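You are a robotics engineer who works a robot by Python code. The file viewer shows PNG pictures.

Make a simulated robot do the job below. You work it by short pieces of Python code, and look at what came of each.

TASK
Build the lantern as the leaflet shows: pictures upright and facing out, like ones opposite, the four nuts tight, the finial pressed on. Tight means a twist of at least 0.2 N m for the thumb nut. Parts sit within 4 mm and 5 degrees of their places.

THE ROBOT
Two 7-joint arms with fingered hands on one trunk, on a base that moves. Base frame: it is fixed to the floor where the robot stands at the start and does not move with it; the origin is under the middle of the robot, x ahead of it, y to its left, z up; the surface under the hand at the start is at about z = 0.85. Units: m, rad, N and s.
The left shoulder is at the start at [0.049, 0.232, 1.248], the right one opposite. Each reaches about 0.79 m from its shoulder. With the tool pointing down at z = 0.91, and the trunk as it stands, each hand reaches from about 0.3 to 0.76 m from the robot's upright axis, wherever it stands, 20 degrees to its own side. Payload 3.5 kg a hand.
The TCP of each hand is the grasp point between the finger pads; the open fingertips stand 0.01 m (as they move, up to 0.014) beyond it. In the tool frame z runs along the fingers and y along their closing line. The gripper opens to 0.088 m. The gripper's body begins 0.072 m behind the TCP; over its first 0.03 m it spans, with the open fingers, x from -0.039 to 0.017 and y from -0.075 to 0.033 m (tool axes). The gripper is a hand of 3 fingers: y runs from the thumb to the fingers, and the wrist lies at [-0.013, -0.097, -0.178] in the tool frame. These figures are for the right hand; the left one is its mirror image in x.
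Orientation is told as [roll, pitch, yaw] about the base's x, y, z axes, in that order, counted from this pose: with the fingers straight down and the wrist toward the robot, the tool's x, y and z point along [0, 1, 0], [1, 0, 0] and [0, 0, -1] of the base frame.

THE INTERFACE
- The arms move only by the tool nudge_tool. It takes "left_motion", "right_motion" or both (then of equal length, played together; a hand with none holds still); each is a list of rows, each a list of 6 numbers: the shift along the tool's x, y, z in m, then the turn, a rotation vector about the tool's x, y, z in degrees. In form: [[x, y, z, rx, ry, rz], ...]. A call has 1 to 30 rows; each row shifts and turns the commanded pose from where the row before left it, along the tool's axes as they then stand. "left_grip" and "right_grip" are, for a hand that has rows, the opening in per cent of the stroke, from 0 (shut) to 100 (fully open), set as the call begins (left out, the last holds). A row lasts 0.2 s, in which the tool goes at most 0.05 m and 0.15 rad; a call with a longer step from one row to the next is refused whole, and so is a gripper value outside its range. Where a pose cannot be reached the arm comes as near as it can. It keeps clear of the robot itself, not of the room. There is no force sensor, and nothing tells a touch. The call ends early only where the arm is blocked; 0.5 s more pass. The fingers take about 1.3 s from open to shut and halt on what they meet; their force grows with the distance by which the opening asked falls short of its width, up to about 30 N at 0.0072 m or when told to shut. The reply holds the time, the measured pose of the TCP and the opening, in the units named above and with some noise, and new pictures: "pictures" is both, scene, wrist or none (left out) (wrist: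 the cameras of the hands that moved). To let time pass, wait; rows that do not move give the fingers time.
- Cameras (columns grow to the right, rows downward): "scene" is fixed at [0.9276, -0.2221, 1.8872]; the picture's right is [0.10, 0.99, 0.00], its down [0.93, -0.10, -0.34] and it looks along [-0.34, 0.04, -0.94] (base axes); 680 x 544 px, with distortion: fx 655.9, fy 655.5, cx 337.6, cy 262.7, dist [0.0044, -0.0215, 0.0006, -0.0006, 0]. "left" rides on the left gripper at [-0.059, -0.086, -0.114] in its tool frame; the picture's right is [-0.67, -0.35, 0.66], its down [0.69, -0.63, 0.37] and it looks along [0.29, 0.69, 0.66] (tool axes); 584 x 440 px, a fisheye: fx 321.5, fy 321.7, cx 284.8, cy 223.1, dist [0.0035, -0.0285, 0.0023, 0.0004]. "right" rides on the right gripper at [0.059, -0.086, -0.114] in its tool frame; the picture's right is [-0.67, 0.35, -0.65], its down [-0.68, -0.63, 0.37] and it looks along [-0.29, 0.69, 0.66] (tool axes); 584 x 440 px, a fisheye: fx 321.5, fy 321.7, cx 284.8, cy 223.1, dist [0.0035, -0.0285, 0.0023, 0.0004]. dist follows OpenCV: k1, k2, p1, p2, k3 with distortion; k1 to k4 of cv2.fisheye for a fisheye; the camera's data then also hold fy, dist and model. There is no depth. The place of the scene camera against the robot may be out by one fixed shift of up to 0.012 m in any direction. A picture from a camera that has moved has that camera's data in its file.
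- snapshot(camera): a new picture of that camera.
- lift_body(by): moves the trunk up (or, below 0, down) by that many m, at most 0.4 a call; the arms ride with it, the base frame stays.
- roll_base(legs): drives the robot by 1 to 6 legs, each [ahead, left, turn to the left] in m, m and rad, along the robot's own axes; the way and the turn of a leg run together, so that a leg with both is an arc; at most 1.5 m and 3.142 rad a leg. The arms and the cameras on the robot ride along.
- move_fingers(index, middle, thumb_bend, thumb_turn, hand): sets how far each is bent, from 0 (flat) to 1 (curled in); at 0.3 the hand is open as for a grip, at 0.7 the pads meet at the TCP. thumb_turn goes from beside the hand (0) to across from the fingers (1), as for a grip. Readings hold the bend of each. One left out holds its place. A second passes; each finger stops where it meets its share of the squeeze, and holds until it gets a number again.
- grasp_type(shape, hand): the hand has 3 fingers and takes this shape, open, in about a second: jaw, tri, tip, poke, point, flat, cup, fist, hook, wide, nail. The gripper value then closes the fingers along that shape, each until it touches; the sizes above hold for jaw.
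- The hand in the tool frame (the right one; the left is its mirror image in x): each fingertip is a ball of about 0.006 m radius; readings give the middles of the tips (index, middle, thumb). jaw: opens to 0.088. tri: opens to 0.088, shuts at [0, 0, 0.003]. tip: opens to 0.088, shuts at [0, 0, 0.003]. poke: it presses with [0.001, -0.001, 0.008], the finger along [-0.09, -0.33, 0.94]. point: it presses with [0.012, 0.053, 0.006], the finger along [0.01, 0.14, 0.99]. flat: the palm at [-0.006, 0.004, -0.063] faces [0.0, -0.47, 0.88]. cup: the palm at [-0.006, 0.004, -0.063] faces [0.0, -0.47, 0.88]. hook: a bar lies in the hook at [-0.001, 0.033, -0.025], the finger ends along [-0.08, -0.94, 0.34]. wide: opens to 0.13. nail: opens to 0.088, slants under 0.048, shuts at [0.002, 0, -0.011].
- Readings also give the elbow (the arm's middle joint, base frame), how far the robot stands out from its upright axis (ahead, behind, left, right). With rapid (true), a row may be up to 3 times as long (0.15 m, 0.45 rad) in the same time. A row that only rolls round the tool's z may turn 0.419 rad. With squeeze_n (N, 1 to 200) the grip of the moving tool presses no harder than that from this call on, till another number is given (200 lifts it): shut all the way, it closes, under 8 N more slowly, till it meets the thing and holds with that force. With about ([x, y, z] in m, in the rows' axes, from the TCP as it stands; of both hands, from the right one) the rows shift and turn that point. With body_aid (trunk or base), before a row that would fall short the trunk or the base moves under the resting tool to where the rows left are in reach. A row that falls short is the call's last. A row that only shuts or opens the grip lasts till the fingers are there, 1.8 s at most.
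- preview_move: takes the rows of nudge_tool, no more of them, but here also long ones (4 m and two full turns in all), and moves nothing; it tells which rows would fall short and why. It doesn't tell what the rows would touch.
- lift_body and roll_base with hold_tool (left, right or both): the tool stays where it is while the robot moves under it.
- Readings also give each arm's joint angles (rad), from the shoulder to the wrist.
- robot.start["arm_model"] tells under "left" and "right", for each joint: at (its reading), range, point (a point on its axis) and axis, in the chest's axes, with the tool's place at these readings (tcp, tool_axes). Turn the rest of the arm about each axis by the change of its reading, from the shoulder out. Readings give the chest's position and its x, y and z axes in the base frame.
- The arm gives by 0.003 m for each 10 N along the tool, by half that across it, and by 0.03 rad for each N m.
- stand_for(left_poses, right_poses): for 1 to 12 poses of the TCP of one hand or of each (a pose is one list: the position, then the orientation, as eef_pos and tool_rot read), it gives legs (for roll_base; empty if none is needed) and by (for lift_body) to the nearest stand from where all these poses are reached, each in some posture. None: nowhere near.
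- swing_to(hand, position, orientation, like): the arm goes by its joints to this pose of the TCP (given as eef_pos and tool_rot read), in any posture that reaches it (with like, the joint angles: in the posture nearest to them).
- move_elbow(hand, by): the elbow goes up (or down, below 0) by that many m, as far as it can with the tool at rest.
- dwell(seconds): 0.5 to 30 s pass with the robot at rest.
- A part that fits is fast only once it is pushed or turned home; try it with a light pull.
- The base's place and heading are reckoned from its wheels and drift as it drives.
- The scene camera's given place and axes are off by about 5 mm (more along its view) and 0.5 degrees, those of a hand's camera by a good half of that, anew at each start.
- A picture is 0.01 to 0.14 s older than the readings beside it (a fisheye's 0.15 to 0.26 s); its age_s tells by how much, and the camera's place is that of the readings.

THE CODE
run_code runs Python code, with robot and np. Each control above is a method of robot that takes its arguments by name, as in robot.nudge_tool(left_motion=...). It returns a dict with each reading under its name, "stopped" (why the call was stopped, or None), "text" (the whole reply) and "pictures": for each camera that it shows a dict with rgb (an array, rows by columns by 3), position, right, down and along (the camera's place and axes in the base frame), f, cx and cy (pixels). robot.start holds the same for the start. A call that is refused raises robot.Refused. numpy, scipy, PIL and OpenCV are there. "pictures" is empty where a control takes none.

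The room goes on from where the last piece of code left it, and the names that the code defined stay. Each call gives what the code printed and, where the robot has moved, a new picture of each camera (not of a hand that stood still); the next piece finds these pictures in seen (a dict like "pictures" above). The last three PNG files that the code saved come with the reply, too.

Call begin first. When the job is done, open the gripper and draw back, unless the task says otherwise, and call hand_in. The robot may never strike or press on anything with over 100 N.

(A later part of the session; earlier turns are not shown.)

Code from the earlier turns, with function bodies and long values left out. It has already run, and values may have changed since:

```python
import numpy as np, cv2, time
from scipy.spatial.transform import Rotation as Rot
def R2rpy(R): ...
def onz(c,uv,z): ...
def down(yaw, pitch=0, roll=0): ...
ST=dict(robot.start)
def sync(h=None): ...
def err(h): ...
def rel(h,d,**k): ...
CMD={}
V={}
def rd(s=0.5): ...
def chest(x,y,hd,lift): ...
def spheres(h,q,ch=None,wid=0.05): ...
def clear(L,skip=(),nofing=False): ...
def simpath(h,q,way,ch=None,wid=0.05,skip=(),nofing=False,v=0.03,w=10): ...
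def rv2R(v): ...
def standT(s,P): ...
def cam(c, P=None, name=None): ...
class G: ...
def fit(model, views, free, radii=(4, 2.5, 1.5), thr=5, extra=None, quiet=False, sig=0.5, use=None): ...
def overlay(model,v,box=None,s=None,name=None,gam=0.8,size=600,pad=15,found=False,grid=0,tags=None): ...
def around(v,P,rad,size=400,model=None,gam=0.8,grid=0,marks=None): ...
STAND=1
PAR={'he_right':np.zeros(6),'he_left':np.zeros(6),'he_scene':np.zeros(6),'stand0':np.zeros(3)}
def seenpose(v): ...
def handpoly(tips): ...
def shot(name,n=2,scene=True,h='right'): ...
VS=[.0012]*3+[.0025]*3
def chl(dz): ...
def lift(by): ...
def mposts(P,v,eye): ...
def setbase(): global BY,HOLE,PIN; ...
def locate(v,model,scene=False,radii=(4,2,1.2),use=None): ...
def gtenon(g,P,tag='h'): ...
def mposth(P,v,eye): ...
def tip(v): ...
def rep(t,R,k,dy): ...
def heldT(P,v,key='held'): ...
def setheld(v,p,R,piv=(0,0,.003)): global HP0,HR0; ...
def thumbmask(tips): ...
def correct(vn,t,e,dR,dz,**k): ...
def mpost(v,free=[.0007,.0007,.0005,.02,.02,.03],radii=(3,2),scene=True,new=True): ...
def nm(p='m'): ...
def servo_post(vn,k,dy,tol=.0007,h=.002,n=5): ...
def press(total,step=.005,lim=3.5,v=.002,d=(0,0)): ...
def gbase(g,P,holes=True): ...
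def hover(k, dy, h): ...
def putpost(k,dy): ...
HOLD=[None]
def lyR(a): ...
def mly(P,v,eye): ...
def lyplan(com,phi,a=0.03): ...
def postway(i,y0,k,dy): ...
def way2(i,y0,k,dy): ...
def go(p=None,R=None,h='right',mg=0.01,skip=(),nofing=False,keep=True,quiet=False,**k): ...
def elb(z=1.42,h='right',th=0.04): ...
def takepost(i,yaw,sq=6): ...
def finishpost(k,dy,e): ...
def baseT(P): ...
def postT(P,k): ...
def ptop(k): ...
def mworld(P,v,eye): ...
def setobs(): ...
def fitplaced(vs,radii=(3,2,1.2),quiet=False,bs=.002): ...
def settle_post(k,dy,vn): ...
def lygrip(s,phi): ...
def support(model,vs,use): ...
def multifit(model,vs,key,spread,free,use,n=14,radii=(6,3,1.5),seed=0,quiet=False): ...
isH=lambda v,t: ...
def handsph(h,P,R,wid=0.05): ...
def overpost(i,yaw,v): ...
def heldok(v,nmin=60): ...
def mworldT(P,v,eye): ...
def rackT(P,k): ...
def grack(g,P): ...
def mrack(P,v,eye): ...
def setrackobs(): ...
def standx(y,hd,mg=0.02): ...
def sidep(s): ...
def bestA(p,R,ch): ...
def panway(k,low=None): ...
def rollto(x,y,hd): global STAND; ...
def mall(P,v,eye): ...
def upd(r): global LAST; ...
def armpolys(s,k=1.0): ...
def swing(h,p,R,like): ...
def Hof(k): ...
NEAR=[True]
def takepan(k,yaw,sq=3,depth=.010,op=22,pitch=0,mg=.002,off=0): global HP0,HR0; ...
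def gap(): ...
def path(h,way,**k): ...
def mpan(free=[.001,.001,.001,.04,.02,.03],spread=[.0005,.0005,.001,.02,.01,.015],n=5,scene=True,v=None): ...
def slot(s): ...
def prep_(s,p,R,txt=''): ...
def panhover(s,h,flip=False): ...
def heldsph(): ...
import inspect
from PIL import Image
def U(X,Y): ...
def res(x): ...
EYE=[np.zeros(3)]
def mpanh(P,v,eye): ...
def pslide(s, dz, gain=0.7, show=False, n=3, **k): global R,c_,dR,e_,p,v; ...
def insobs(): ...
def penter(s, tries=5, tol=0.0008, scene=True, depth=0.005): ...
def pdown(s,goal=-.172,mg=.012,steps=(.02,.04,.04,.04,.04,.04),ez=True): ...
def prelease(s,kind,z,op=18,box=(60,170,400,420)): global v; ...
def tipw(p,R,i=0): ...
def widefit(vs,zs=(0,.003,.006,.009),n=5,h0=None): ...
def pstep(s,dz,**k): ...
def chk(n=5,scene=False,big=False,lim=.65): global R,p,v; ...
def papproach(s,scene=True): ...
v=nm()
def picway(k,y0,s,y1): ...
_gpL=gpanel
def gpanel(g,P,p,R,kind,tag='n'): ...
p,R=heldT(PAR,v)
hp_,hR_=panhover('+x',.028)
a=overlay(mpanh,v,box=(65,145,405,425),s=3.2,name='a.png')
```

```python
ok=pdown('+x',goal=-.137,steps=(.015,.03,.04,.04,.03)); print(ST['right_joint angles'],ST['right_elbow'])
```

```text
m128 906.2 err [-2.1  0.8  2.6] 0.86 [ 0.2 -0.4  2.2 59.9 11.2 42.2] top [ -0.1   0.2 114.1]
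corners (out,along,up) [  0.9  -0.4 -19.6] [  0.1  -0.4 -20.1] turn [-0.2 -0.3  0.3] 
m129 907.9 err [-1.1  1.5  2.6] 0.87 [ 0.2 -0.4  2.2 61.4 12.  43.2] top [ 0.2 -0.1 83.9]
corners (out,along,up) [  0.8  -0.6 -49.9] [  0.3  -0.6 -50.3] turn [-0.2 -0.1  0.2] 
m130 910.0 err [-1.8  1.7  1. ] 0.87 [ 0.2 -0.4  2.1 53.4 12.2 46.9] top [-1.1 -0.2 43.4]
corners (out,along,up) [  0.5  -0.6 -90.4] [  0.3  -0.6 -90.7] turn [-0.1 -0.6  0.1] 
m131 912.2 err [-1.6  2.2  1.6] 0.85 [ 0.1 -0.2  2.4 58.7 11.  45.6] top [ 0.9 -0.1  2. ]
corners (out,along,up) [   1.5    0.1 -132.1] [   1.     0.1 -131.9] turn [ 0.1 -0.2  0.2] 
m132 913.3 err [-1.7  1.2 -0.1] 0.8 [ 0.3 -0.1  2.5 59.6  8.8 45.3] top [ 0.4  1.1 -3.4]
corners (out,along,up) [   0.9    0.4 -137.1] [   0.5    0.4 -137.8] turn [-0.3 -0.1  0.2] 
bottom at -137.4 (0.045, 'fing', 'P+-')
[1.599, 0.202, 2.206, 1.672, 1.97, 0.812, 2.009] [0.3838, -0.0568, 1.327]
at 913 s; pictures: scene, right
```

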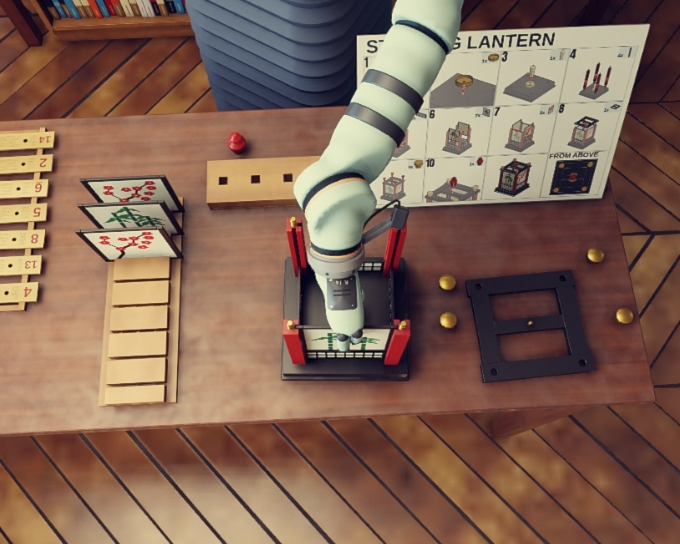

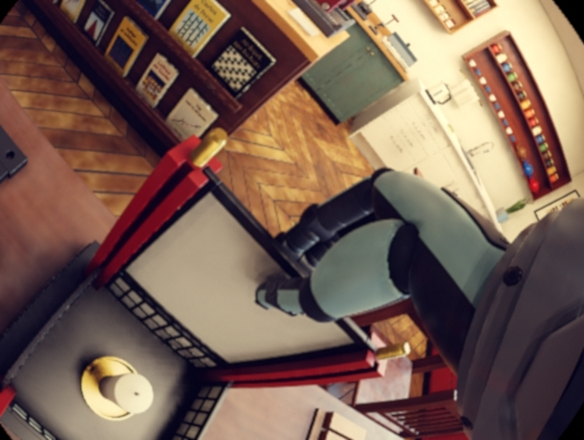

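```python
prelease('+x','P',.05,op=20,box=(60,100,430,430))
rel('right',(0,0,.04),v=.01,quiet=True); rel('right',(0,0,.07),v=.02,quiet=True); elb(1.48)
q_=np.array(ST['right_joint angles']); print(q_,ST['chest position'])
for dz in (-.05,0):
  for y0,y1 in ((-2.5,180),):
    way=[(np.array([.62,-.38,1.17]),down(20))]+picway('N2',y0,'-x',y1)
    for i in (3,4,5,6,7): print(dz,y0,i,simpath('right',q_,way[:i],wid=.016,skip=('kN2',),ch=chl(dz)))
```

```text
r at [ 0.7269 -0.1868  1.0595] [-1.1 -3.3 -2.7] err [-1.7  1.1 -0.1] [-0.4  0.4  0. ] w 0.0194 t 914.8
[2.066 0.44  2.372 1.724 1.581 0.52  2.072] [-0.0127, -0.2179, 1.3211]
-0.05 -2.5 3 {'mm': 0.13, 'm6': 1.13, 'n6': 0.56, 'cl': (0.007, 'fing', 'kN1'), 'ez': 1.43, 'qend': array([ 2.5 ,  1.61,  1.91,  2.23,  2.06,  1.12, -0.06])}
-0.05 -2.5 4 {'mm': 0.13, 'm6': 1.14, 'n6': 0.56, 'cl': (0.007, 'fing', 'kN1'), 'ez': 1.43, 'qend': array([2.59, 1.  , 1.49, 2.38, 1.46, 1.13, 0.61])}
-0.05 -2.5 5 {'mm': 0.06, 'm6': 1.63, 'n6': 0.56, 'cl': (0.007, 'fing', 'kN1'), 'ez': 1.43, 'qend': array([2.91, 1.14, 1.86, 1.54, 0.2 , 1.63, 0.44])}
-0.05 -2.5 6 {'mm': 0.03, 'm6': 2.4, 'n6': 0.56, 'cl': (0.007, 'fing', 'kN1'), 'ez': 1.43, 'qend': array([ 2.29,  0.75,  2.53,  1.23, -0.38,  2.4 , -0.79])}
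-0.05 -2.5 7 {'mm': 0.03, 'm6': 2.4, 'n6': 0.56, 'cl': (0.007, 'fing', 'kN1'), 'ez': 1.38, 'qend': array([ 1.85,  0.59,  2.54,  1.32,  0.2 ,  2.01, -0.81])}
0 -2.5 3 {'mm': 0.15, 'm6': 1.3, 'n6': 0.56, 'cl': (0.007, 'fing', 'kN1'), 'ez': 1.43, 'qend': array([ 2.21,  1.77,  2.25,  2.13,  2.13,  1.13, -0.17])}
0 -2.5 4 {'mm': 0.13, 'm6': 1.35, 'n6': 0.56, 'cl': (0.007, 'fing', 'kN1'), 'ez': 1.43, 'qend': array([2.31, 1.13, 1.7 , 2.39, 1.59, 1.35, 0.42])}
0 -2.5 5 {'mm': 0.13, 'm6': 1.66, 'n6': 0.56, 'cl': (0.007, 'fing', 'kN1'), 'ez': 1.43, 'qend': array([2.63, 1.16, 1.9 , 1.6 , 0.4 , 1.66, 0.21])}
0 -2.5 6 {'mm': 0.03, 'm6': 2.23, 'n6': 0.56, 'cl': (0.007, 'fing', 'kN1'), 'ez': 1.43, 'qend': array([ 2.19,  0.71,  2.53,  1.29, -0.2 ,  2.23, -0.76])}
0 -2.5 7 {'mm': 0.03, 'm6': 2.23, 'n6': 0.56, 'cl': (0.007, 'fing', 'kN1'), 'ez': 1.38, 'qend': array([ 1.71,  0.55,  2.54,  1.28,  0.34,  1.98, -0.83])}
at 919 s; pictures: scene, right, a.png
```

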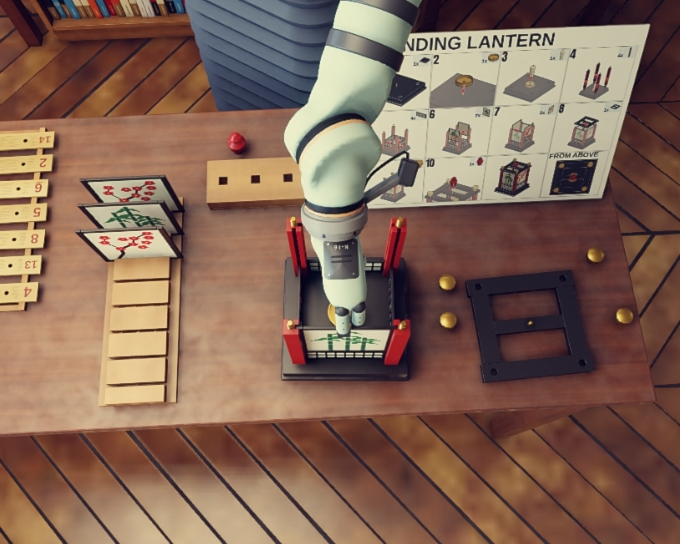

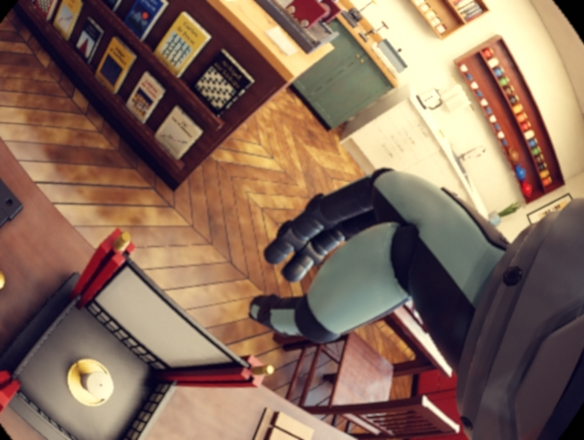

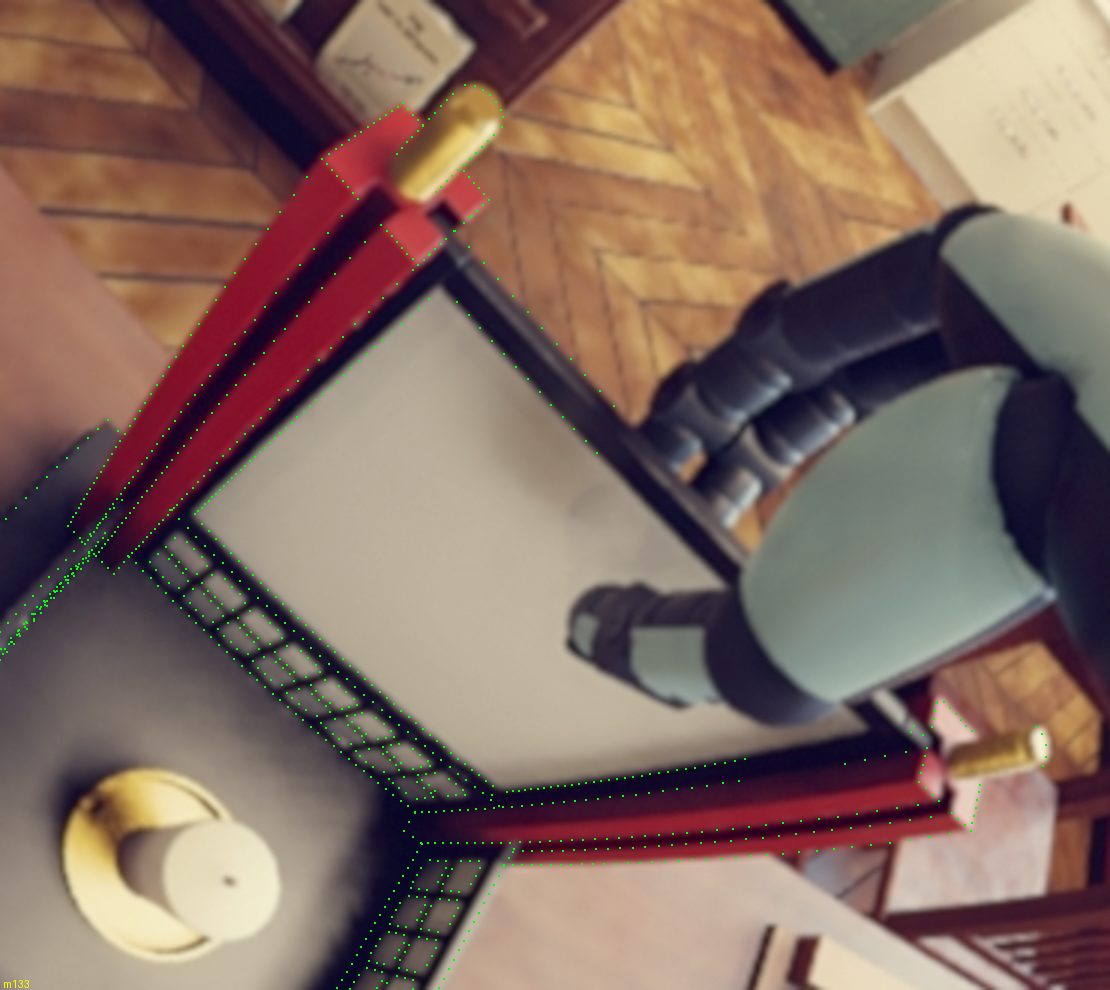

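```python
def prev(way):
    # long rows, split only so that no turn exceeds 90 degrees
    pc,Rc=CMD['right']; Q,t=standT(STAND,PAR); rows=[]
    for pw,Rw in way:
        rows.append(list(map(float,np.r_[Rc.T@(pw-pc),np.degrees(Rot.from_matrix(Rc.T@Rw).as_rotvec())]))); pc,Rc=pw,Rw
    r=robot.preview_move(right_motion=rows); print(r['text'][:900] if isinstance(r,dict) else r)
wA=[(np.array([.62,-.38,1.17]),down(20))]+picway('N2',-2.5,'-x',180)
wB=[(np.array([.62,-.38,1.17]),down(85))]+picway('N2',177.5,'-x',0)
prev(wA); prev(wB)
for i in (3,4,5,6,7): print(i,simpath('right',q_,wB[:i],wid=.016,skip=('kN2',)))
```

```text
every row is in reach
right fingertips at the last pose, as now bent (base frame): [[0.568, -0.178, 1.057], [0.57, -0.164, 1.057], [0.599, -0.174, 1.058]]
every row is in reach
right fingertips at the last pose, as now bent (base frame): [[0.599, -0.167, 1.057], [0.597, -0.181, 1.057], [0.568, -0.171, 1.058]]
3 {'mm': 0.03, 'm6': 1.63, 'n6': 0.63, 'cl': (0.006, 'fing', 'kN3'), 'ez': 1.41, 'qend': array([ 2.44,  1.91,  2.54,  1.52, -0.95,  1.24, -0.29])}
4 {'mm': 0.03, 'm6': 1.63, 'n6': 0.63, 'cl': (0.006, 'fing', 'kN3'), 'ez': 1.41, 'qend': array([ 2.64,  1.29,  2.01,  1.75, -0.48,  1.44, -0.82])}
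5 {'mm': 0.03, 'm6': 1.85, 'n6': 0.63, 'cl': (0.006, 'fing', 'kN3'), 'ez': 1.41, 'qend': array([2.43, 1.11, 1.9 , 1.61, 0.47, 1.84, 0.04])}
6 {'mm': 0.03, 'm6': 1.85, 'n6': 0.63, 'cl': (0.006, 'fing', 'kN3'), 'ez': 1.36, 'qend': array([ 1.78, -0.19,  1.66,  2.2 ,  1.34,  1.49,  2.05])}
7 {'mm': 0.03, 'm6': 1.85, 'n6': 0.63, 'cl': (0.006, 'fing', 'kN3'), 'ez': 1.22, 'qend': array([ 1.34, -0.36,  1.83,  2.18,  1.95,  1.3 ,  2.19])}
at 919 s; pictures: scene
```

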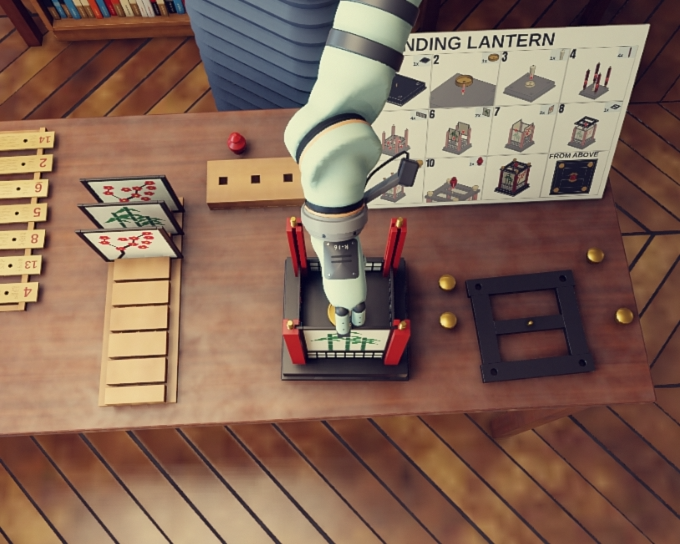

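```python
go([.62,-.38,1.19],down(60),grip=17); lift(-.05); pk,Rk=rackT(PAR,'N2')
go(np.array([.54,-.46,1.12]),down(130)); go(np.r_[pk[0]+.003,pk[1],1.08],down(177.5))
print(simpath('right',np.array(ST['right_joint angles']),[(np.r_[pk[0]+.003,pk[1],.977],down(177.5,-1.5))],wid=.013,skip=('kN2',)))
takepan('N2',177.5,sq=5,depth=.019,op=17,pitch=-1.5)
rel('right',(0,0,.01),v=.003,quiet=True); chk(scene=True,lim=.5)
p,R=heldT(PAR,v); print(p,np.degrees(Rot.from_matrix(R).as_rotvec()),PAR['kN2'])
a=overlay(mpanh,v,box=(85,125,425,405),s=3.2,name='a.png')
```

```text
r at [ 0.619  -0.3774  1.1913] [ 0.2  0.3 59.8] err [-1.   2.6  1.3] w 0.0135 q [2.4 1.1 2.  1.8 0.9 1.4 0.4] elz 1.55 (9, '', '')
lift None {} [-0.0097, -0.2126, 1.2681]
r at [ 0.5386 -0.4576  1.1226] [  0.3  -0.1 129.7] err [-1.4  2.4  2.6] w 0.0135 q [ 2.4  1.3  2.   1.6 -0.   1.8 -0.6] elz 1.47 (9, '', '')
r at [ 0.4815 -0.4978  1.0829] [  0.2  -0.2 177.6] err [-3.4  1.   2.9] w 0.0135 q [ 2.5  1.3  2.1  1.8 -0.3  1.4 -0.9] elz 1.48 (0.147, 'palm', 'kN2')
{'mm': 0.08, 'm6': 1.31, 'n6': 1.2, 'cl': (0.008, 'fing', 'kN3'), 'ez': 1.4, 'qend': array([ 2.19,  1.58,  2.48,  1.63, -0.44,  1.2 , -0.66])}
r at [ 0.4817 -0.4973  1.0158] [  0.1  -1.5 177.5] err [-3.4  1.7  2.3] w 0.0135 q [ 2.3  1.5  2.3  1.7 -0.4  1.2 -0.8] elz 1.43 (0.085, 'palm', 'kN3')
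m134 seen-cmd [-3.9  1.2  1.4] [-0.2   0.06  0.09] fit 488 0.27
r at [ 0.4841 -0.4968  0.9805] [  0.2  -1.7 177.4] err [-4.1  3.1  3.1] w 0.0135 q [ 2.2  1.6  2.5  1.6 -0.4  1.2 -0.7] elz 1.41 (0.053, 'palm', 'kN1')
m135 seen-cmd [-3.8  3.   3. ] [-0.25  0.11  0.08] fit 395 0.28
off [-0.7  2.1  1.9]
m135 seen-cmd [-3.9  2.4  2.3] [-0.16  0.09 -0.02] fit 418 0.36
off [-0.2 -0.2 -0.4]
r at [ 0.4858 -0.4989  0.9786] [  0.2  -1.7 177.4] err [-3.   2.7  2.8] [-0.2  0.2 -0.1] w 0.0001 t 937.0
0.0001 [[0.0072, 0.0048, 0.004], [-0.0079, 0.0051, 0.0023], [0.0005, -0.0072, 0.0019]]
m136 939.6 0.88 [ -0.5  -0.9   2.  -10.9 -16.   -7.2] tips y [0.0048, 0.0051, -0.0072]
[ 0.482  -0.4977  0.8661] [ 0.882   2.1969 -2.1629] [ 0.4819 -0.4988  0.8555 -0.0451  0.0263]
at 940 s; pictures: scene, right, left, a.png
```

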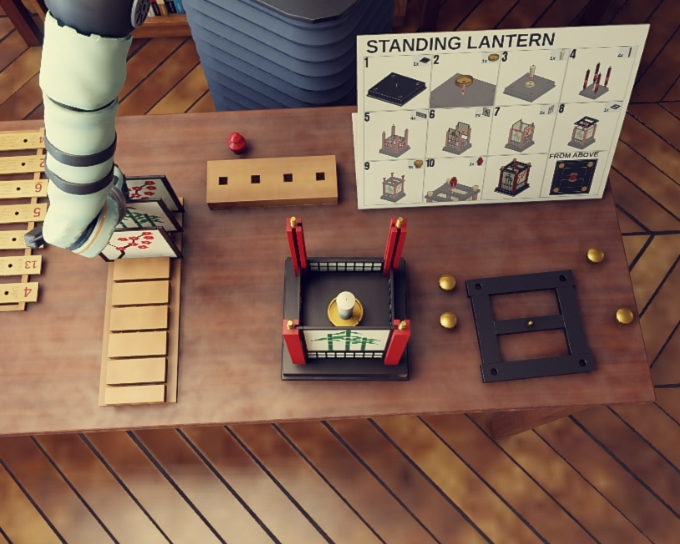

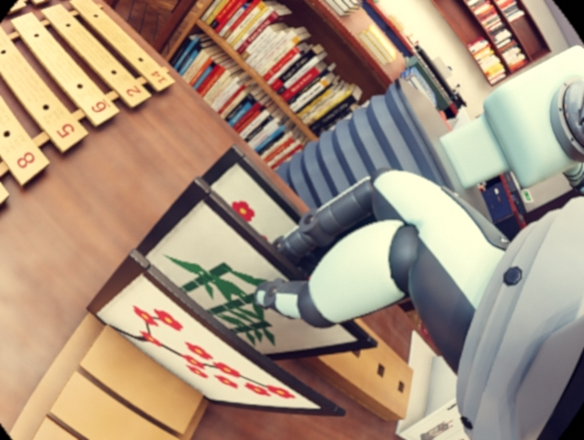

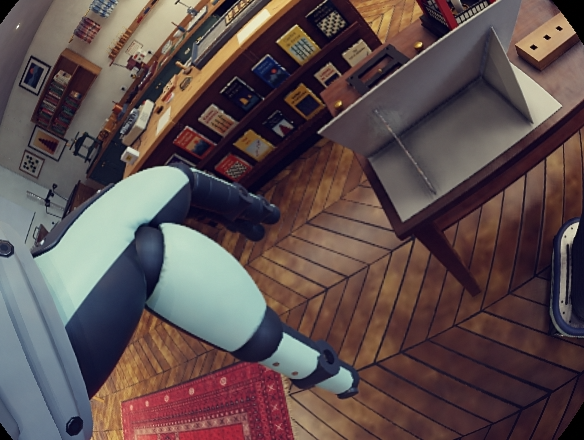

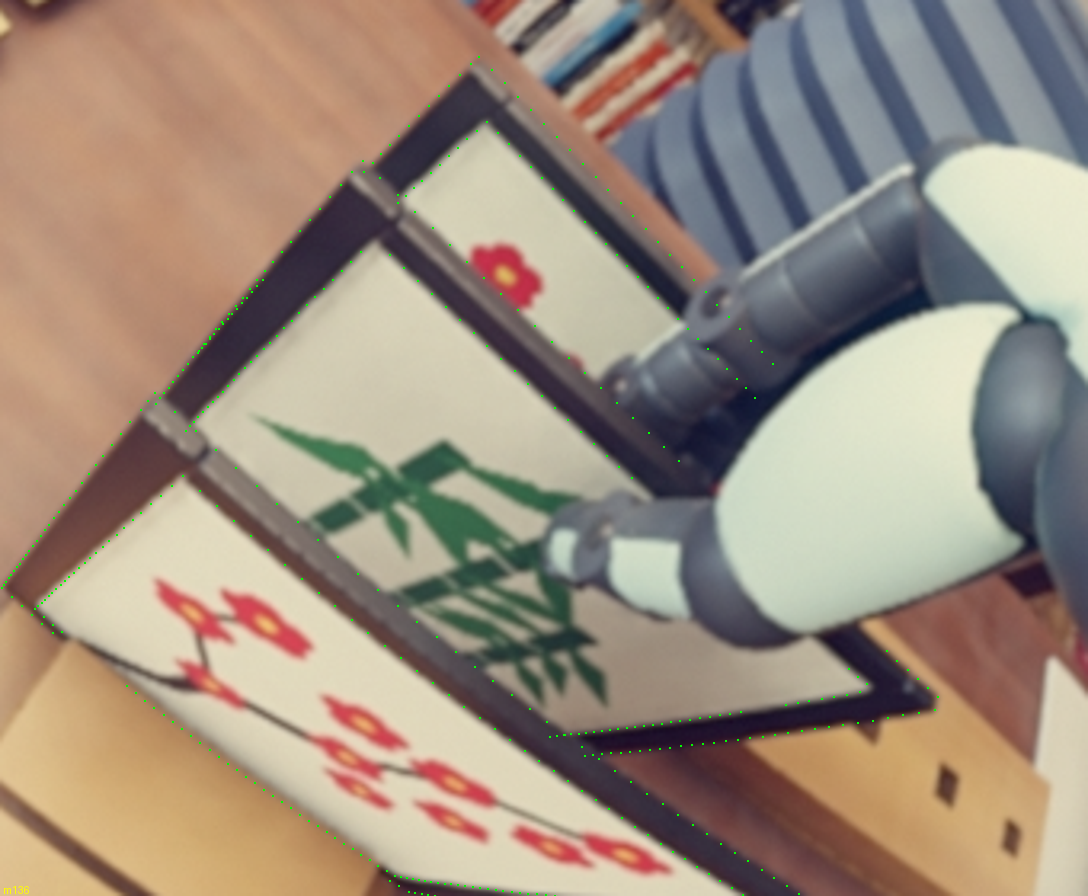

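```python
rel('right',(0,0,.025),v=.004,quiet=True); chk(scene=True,big=True,lim=.5)
rel('right',(0,0,.06),v=.012,quiet=True); rel('right',(0,0,.07),v=.015,quiet=True); chk(scene=True,big=True,lim=.5)
heldsph(); lift(.07)
hp_,hR_=panhover('-x',.04); print(hp_,np.degrees(R2rpy(hR_)))
way=[(np.array([.54,-.46,1.25]),down(130)),(np.array([.6,-.42,1.25]),down(60)),(np.array([.6,-.33,1.25]),down(10)),(np.r_[hp_[:2],1.25],hR_)]
print(simpath('right',np.array(ST['right_joint angles']),way,wid=.01))
```

```text
m137 941.9 0.64 [ -0.6   0.8   3.1  60.1 -16.9 -12.8] tips y [0.0048, 0.0053, -0.0073]
m138 945.4 0.8 [ -0.6  -0.6   1.6  60.4 -13.2 -72.6] tips y [0.0048, 0.0055, -0.0073]
lift None {} [-0.0132, -0.2191, 1.3393]
[ 0.5875 -0.1713  1.2375] [  1.0547  -3.4938 -10.0122]
{'mm': 0.03, 'm6': 2.83, 'n6': 1.78, 'cl': (-0.001, 'upper', 'leaf'), 'ez': 1.16, 'qend': array([0.86, 0.1 , 0.74, 2.22, 0.99, 2.83, 1.73])}
at 947 s; pictures: scene, right, left
```

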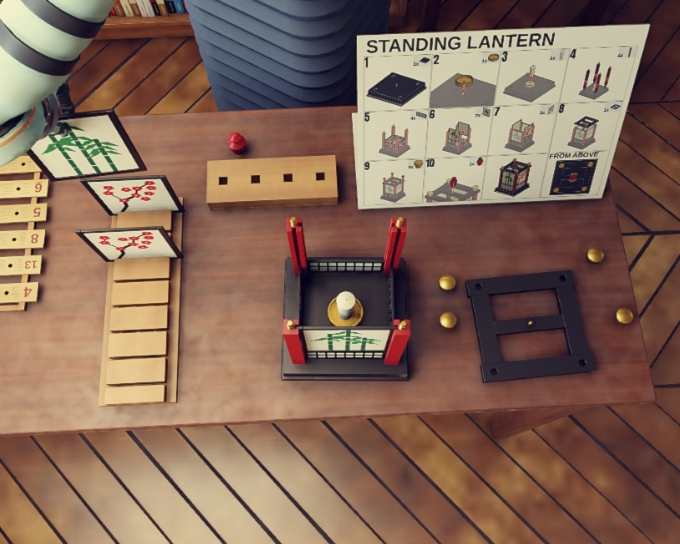

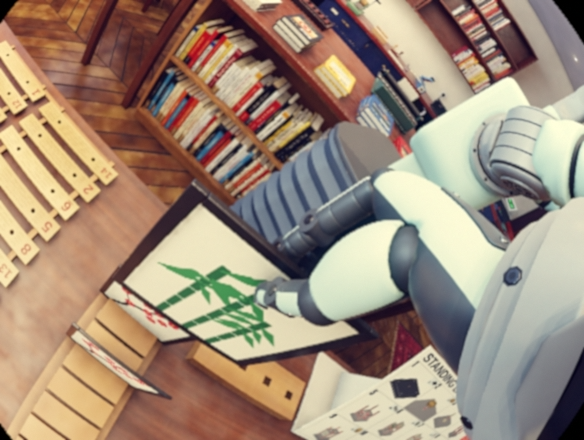

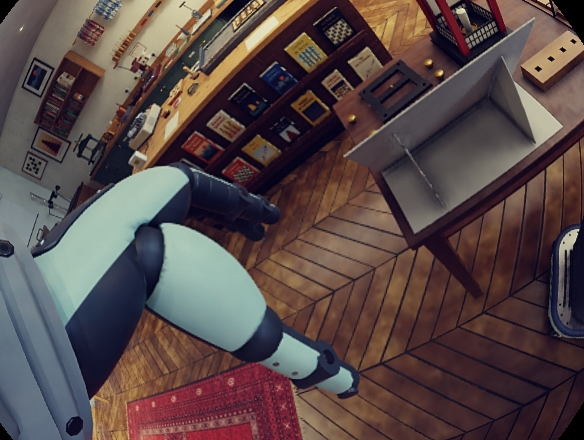

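```python
NEAR[0]=False; print(ST['right_joint angles'],ST['right_elbow'])
for w_ in way:
    elb(1.58); go(*w_,v=.02,w=6)
elb(1.58)
chk(scene=True); hp_,hR_=panhover('-x',.028); go(hp_,hR_,v=.006,mg=.003,w=1)
chk(scene=True); e_,dR,c_=prep_('-x',p,R); print('picture faces',R[:,0].round(2))
a=overlay(mpanh,v,box=(65,145,405,425),s=3.2,name='a.png')
```

```text
[2.243, 1.093, 1.983, 1.735, -0.223, 1.635, -1.267] [0.4528, -0.2851, 1.5422]
r at [ 0.5386 -0.4557  1.2535] [  0.1  -0.1 129.6] err [-1.4  4.3  3.5] w 0.0001 q [ 2.2  1.1  1.9  1.5 -0.1  2.2 -0.9] elz 1.54 (0.139, 'held', 'kN1')
r at [ 0.5978 -0.4171  1.2521] [ 0.1  0.2 60. ] err [-2.2  2.9  2.1] w 0.0001 q [2.1 1.  1.8 1.8 0.8 2.  0.1] elz 1.53 (0.14, 'held', 'kN1')
r at [ 0.5974 -0.3251  1.2529] [-0.3  0.3  9.8] err [-2.6  4.9  2.9] w 0.0001 q [2.  0.4 1.8 2.2 1.4 1.5 1.1] elz 1.5 (0.048, 'held', 'P--')
Traceback (most recent call last):
  File "code176", line 4, in <module>
    elb(1.58); go(*w_,v=.02,w=6)
               ~~^^^^^^^^^^^^^^^
  File "code73", line 12, in go
    assert cl[0]>min(mg,.008),cl
           ^^^^^^^^^^^^^^^^^^
AssertionError: (0.002, 'upper', 'leaf')
at 964 s; pictures: scene, right
```

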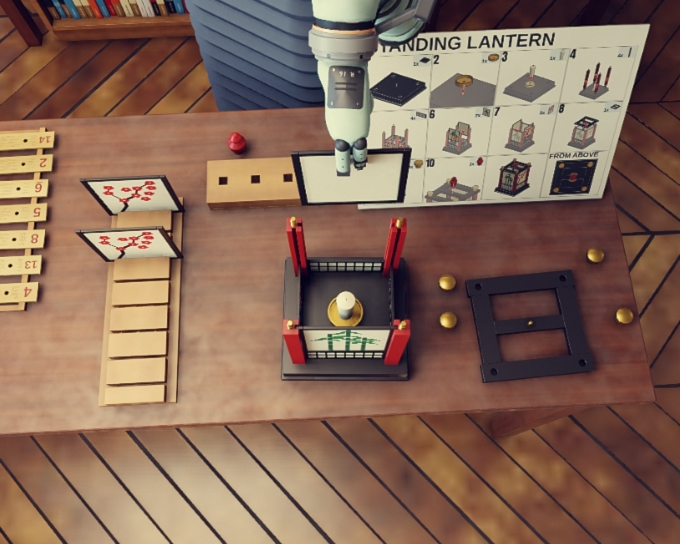

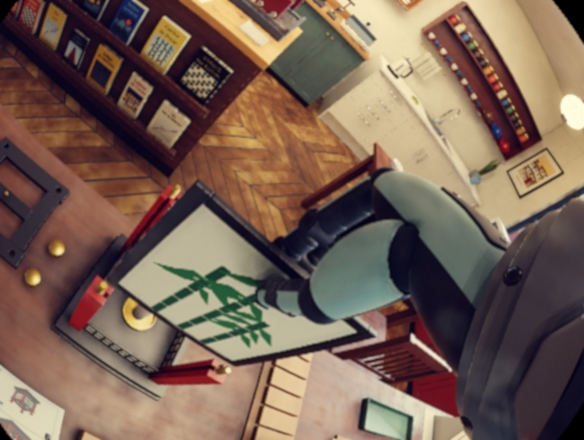

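```python
print(ST['right_joint angles'],ST['right_elbow'],ST['chest position'],err('right'),ST['right_eef_pos'])
L=spheres('right',np.array(ST['right_joint angles']),wid=.01); print(clear(L))
for l in L[:9]: print(l[0].round(3),clear([l]))
v=nm(); shot(v,3)
A=V['m138s']['rgb'].astype(float); B=V[v+'s']['rgb'].astype(float)
sub=(slice(15,215),slice(420,660))
print(cv2.phaseCorrelate(A[sub].mean(2),B[sub].mean(2)))
Image.fromarray(np.clip(np.abs(A-B)*4,0,255).astype(np.uint8)).save('a.png')
r=robot.snapshot(camera='left'); Image.fromarray(r['pictures']['left']['rgb'] if 'pictures' in r else r['rgb']).save('b.png')
```

```text
[0.991, -0.019, 0.866, 2.229, 1.161, 2.471, 1.906] [0.337, -0.0858, 1.1852] [-0.0146, -0.2177, 1.338] (array([-3.0085,  1.8784,  2.1   ]), array([-0.1359,  0.0226,  0.1148])) [0.5845, -0.1694, 1.2521]
(0.002, 'upper', 'leaf')
[ 0.21  -0.311  1.348] (9, '', '')
[ 0.228 -0.279  1.325] (9, '', '')
[ 0.246 -0.247  1.302] (9, '', '')
[ 0.263 -0.215  1.278] (0.12, 'upper', 'leaf')
[ 0.281 -0.183  1.255] (0.082, 'upper', 'leaf')
[ 0.299 -0.151  1.232] (0.048, 'upper', 'leaf')
[ 0.317 -0.119  1.209] (0.022, 'upper', 'leaf')
[ 0.335 -0.087  1.186] (0.002, 'upper', 'leaf')
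[ 0.335 -0.087  1.186] (0.01, 'fore', 'leaf')
((0.005286776490351031, 0.002931142758484384), 0.986346316629221)
at 964 s; pictures: scene, a.png, b.png
```

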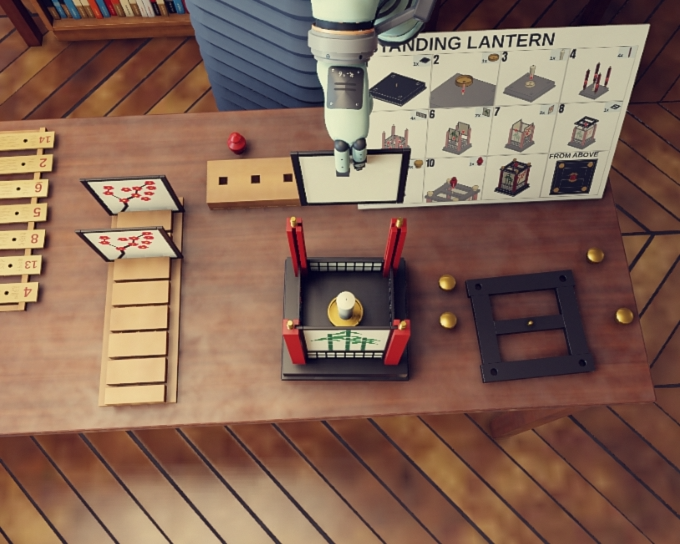

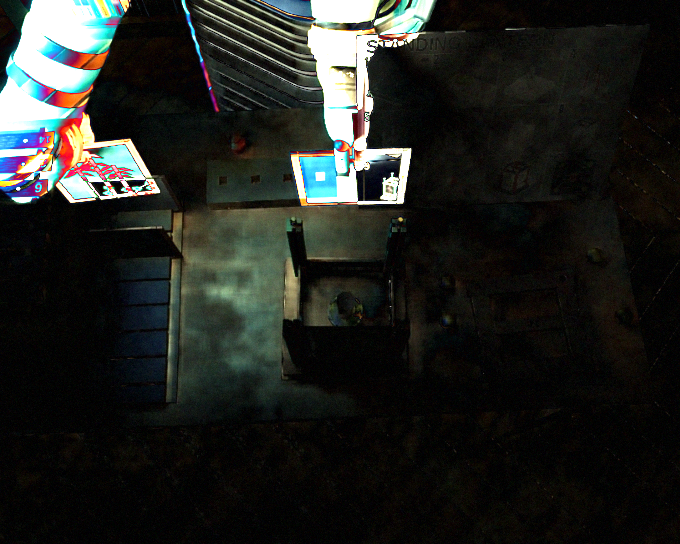

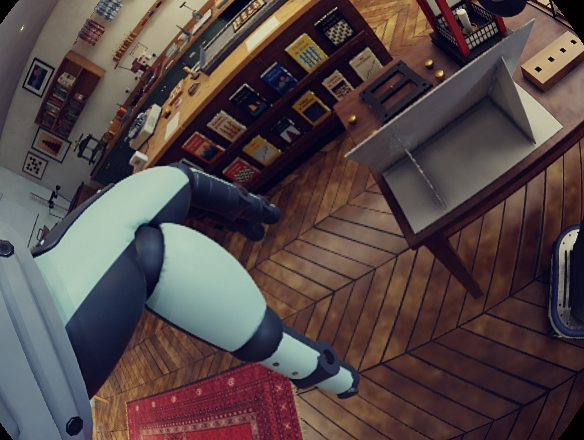

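```python
upd(robot.move_elbow(hand='right',by=.15)); print(ST['right_joint angles'],ST['right_elbow'],err('right'),gap())
print(clear(spheres('right',np.array(ST['right_joint angles']),wid=.01)))
x0,y0,h0_=ST['robot x, y, heading']; Q,t=standT(STAND,PAR); print(Q@[x0,y0,0]+t,np.degrees(h0_),ST['left_eef_pos'],ST['left_elbow'],ST['stands out'])
for dx in (0,-.06,-.1):
    ch=chest(x0+dx,y0,np.degrees(h0_),ST['chest position'][2]-1.2221)
    print(dx,ch[0].round(3))
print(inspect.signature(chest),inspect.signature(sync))
```

```text
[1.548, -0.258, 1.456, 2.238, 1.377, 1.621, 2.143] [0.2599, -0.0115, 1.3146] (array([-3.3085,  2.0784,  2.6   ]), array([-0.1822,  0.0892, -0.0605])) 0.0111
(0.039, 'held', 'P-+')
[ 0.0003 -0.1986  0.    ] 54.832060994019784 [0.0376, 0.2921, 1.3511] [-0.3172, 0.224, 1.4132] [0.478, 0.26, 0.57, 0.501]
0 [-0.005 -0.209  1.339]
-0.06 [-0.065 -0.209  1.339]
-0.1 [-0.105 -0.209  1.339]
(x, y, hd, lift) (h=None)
at 965 s; pictures: scene
```

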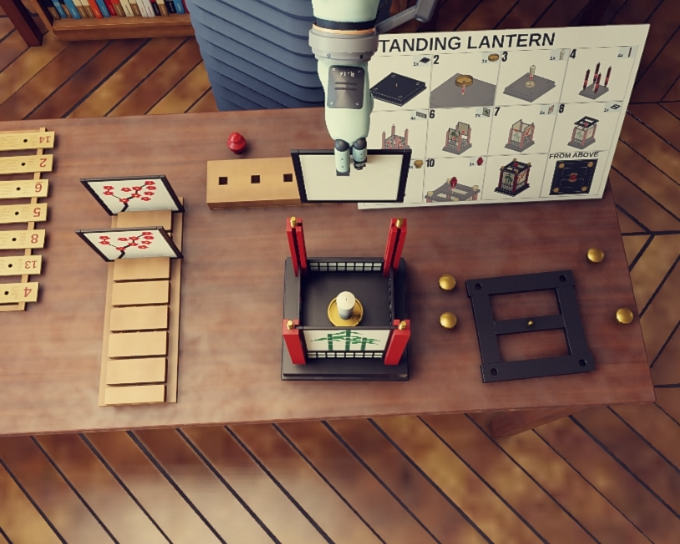

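```python
print(onz(cam('m138s'),np.array([100.,42.]),0.) if True else '')
def restand(x,y,hd):
    global v
    rollto(x,y,hd)
    v=nm(); shot(v,2); V[v]['polys']=handpoly(V[v]['tips'])
    if HOLD[0] is not None: V[v]['polys']=thumbmask(V[v]['tips'])+V[v]['polys']
    fit(mpanh,[v],{'stand%d'%STAND:[.005,.005,.01],'v_'+v:[x*.5 for x in VS]},radii=(8,5,3,1.5),use=lambda v,t:t[:1]!='h' or t[:2] not in('ho','hi'))
    rd(); sync(); print(CMD['right'][0],seenpose(v)[0])
restand(-.07,-.2,54.8)
a=overlay(mpanh,v,size=1000,name='a.png')
```

```text
[-0.6301 -0.8969  0.    ]
None {} [-0.0697, -0.207, 0.963]
stand3 [ 1.1  2.7 -0.1] +- [0.7 0.7 1.6]
v_m140 [-0.  -0.   0.9 -0.7 -0.5  0. ] 
{'m140': (521, 0.36)}
[ 0.5136 -0.1704  1.253 ] [ 0.5158 -0.1698  1.2519]
at 969 s; pictures: scene, right, left, a.png
```

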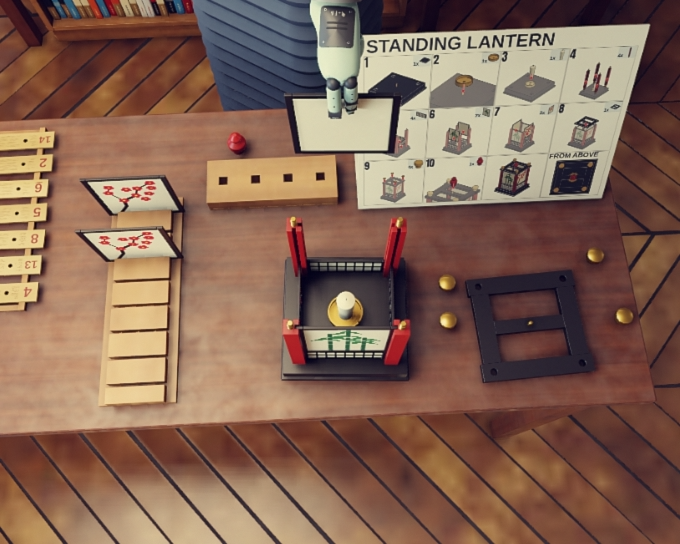

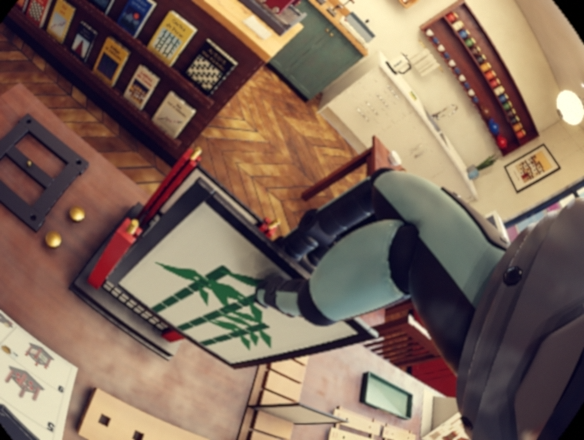

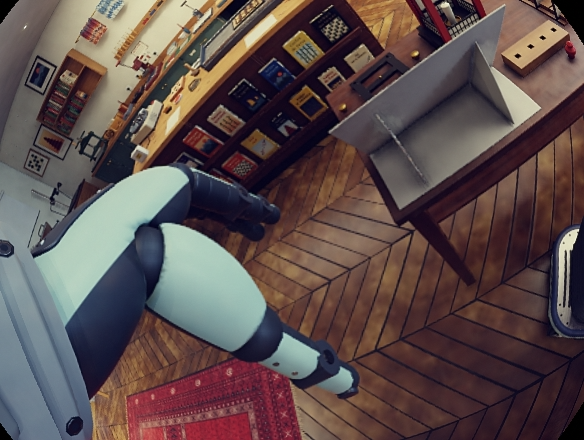

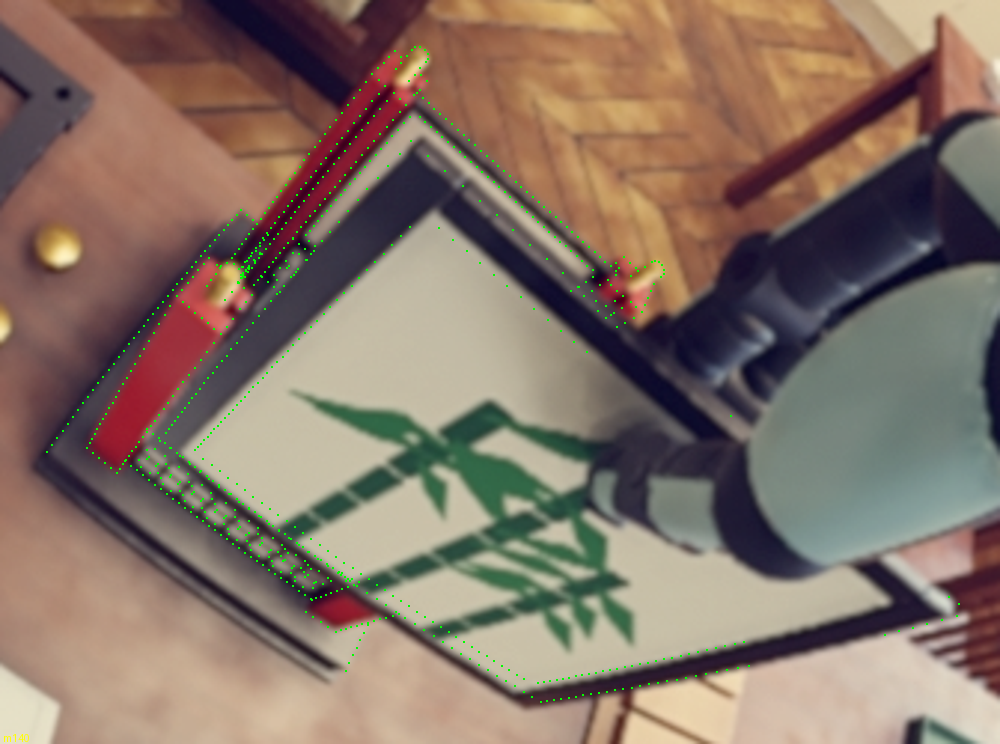

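```python
def safego(pt,Rt,step=.035,ez=1.40,**k):
    pc,Rc=CMD['right']; rv=Rot.from_matrix(Rt@Rc.T).as_rotvec(); n=max(1,int(np.ceil(max(np.linalg.norm(pt-pc)/step,np.degrees(np.linalg.norm(rv))/12))))
    for i in range(n):
        go(pc+(pt-pc)*(i+1)/n,rv2R(rv*(i+1)/n)@Rc,quiet=i<n-1,**k)
        if ST['right_elbow'][2]<ez: elb(ez+.05)
chk(scene=True,big=True); heldsph()
hp_,hR_=panhover('-x',.04); print(hp_,np.degrees(R2rpy(hR_)))
safego(np.r_[hp_[:2],1.25],hR_,v=.012,w=2)
chk(scene=True); hp_,hR_=panhover('-x',.028); go(hp_,hR_,v=.006,mg=.003,w=1)
chk(scene=True); e_,dR,c_=prep_('-x',p,R); print('picture faces',R[:,0].round(2))
a=overlay(mpanh,v,box=(65,145,405,425),s=3.2,name='a.png')
```

```text
m141 969.1 0.79 [ -0.5  -1.4   0.2  97.7  15.8 -82.3] tips y [0.0041, 0.0061, -0.006]
[ 0.5883 -0.1715  1.2362] [ -0.5021  -5.6899 -10.5189]
r at [ 0.5879 -0.171   1.2484] [ -0.3  -5.8 -10.4] err [-0.4  0.5 -1.6] w 0.0001 q [ 2.  -0.   2.   2.   1.5  0.9  2.3] elz 1.44 (0.038, 'held', 'P--')
m142 975.3 0.85 [ -0.7  -1.2   0.6  76.9   4.8 -65.7] tips y [0.0041, 0.0062, -0.0075]
r at [ 0.5878 -0.1702  1.2235] [ 0.3 -4.5 -9.5] err [-0.3  1.  -1.1] w 0.0001 q [ 1.9 -0.   2.   2.   1.6  0.9  2.3] elz 1.43 (0.013, 'held', 'P--')
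0.66 [  -0.6   -3.2    4.3   71.8   39.2 -125.8]
0.57 [ -1.1  -2.2   0.2  88.7  39.1 -99.4]
0.55 [  -1.1   -1.5    1.5  106.6   41.5 -100.7]
m143 977.1 0.66 [  -0.6   -3.2    4.3   71.8   39.2 -125.8] tips y [0.0041, 0.0063, -0.0073]
corners (out,along,up) [ 5.2 -6.  26.2] [-2.9 -6.4 21.4] turn [-2.2  0.3  3.6] 
picture faces [-1.    0.04 -0.01]
at 977 s; pictures: scene, right, a.png
```

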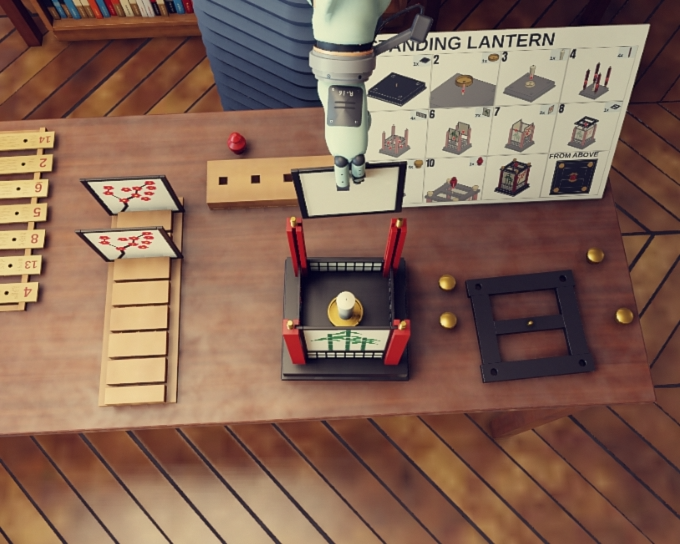

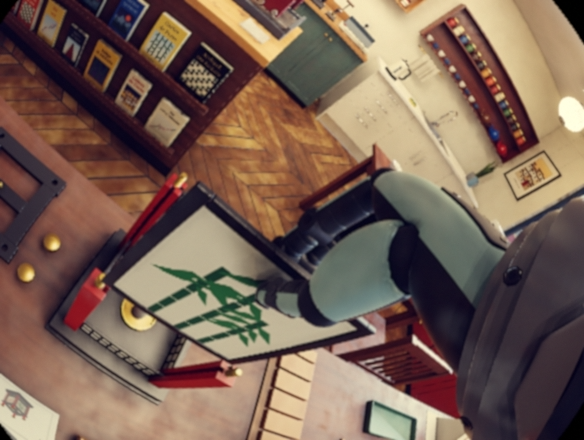

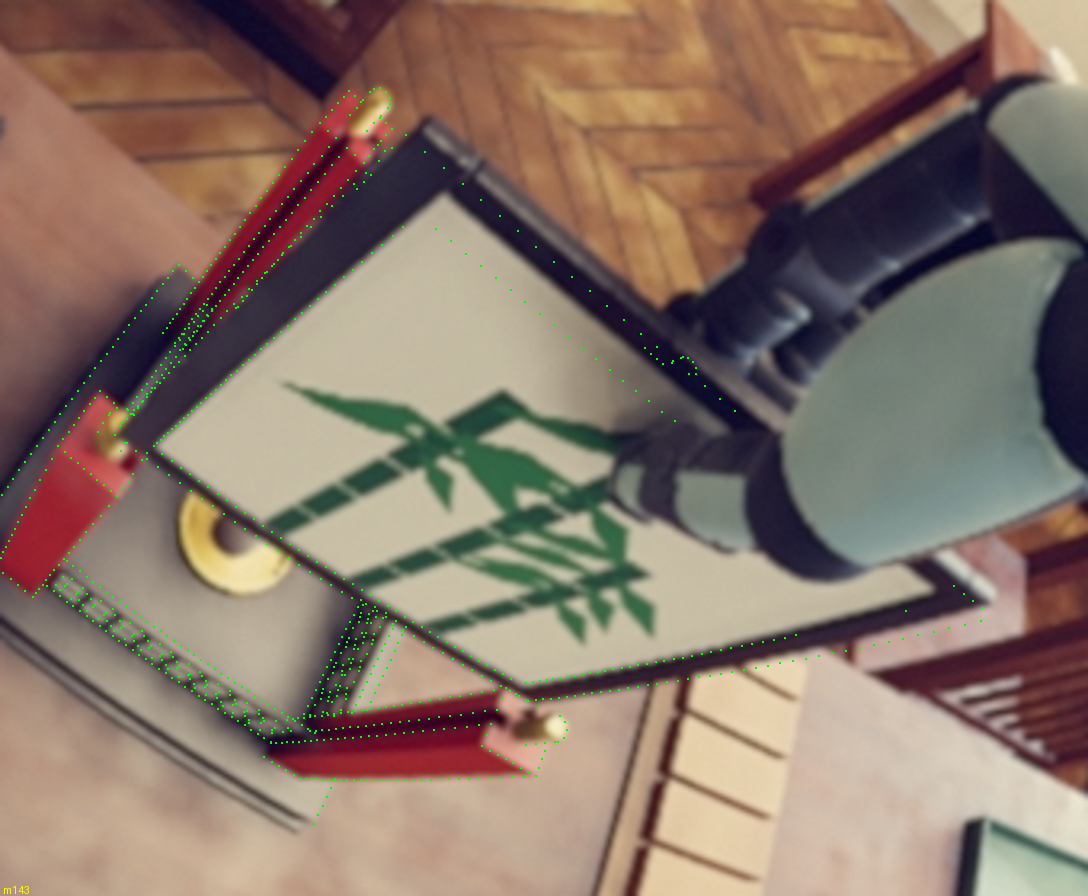

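```python
def widefit(vs,zs=(-.002,0,.003,.006,.009),n=5,h0=None,radii=(7,4,2.5,1.5)):
    h0=PAR['held'].copy() if h0 is None else np.array(h0); out=[]
    for i,z in enumerate(zs):
        PAR['held']=h0+[0,0,z,0,0,0]
        s=multifit(mpanh,vs,'held',[.0005,.001,.001,.03,.025,.04],[.001,.001,.002,.04,.03,.04],isH,n=n,radii=radii,quiet=True,seed=i); out.append((s,PAR['held'].copy()))
    out.sort(key=lambda o:-o[0]); PAR['held']=out[0][1]
    for s,x in out[:3]: print(round(s,2),(x*1000).round(1))
    return out[0][0]
PAR['held']=np.array([-.7,-1.2,.6,85,25,-90])/1000
widefit([v,v+'s'],zs=(-.001,.001),n=6)
rd(1); v=nm(); shot(v,2); V[v]['polys']=handpoly(V[v]['tips']); fit(mpanh,[v],{'v_'+v:VS},quiet=True,use=lambda v,t:t[:2] not in('ho','hi')); V[v]['polys']=thumbmask(V[v]['tips'])
widefit([v,v+'s'],zs=(-.001,.001),n=6); print(ST['right_fingertips'])
p,R=heldT(PAR,v); e_,dR,c_=prep_('-x',p,R)
a=overlay(mpanh,v,box=(65,145,405,425),s=3.2,name='a.png')
```

```text
0.83 [  -0.7   -1.2    0.4   99.5   42.  -131.6]
0.83 [  -0.7   -1.2    0.4   99.7   41.8 -131.4]
0.87 [  -0.3   -1.     1.    60.6   34.8 -108.6]
0.87 [  -0.3   -1.1    0.9   60.2   34.4 -108.6]
[[0.0079, 0.0041, 0.0037], [-0.0049, 0.0054, 0.0034], [0.0009, -0.0069, 0.0026]]
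corners (out,along,up) [ 0.8 -5.9 29.4] [-5.1 -6.1 25.1] turn [-1.9  1.   2.6]
at 979 s; pictures: scene, a.png
```

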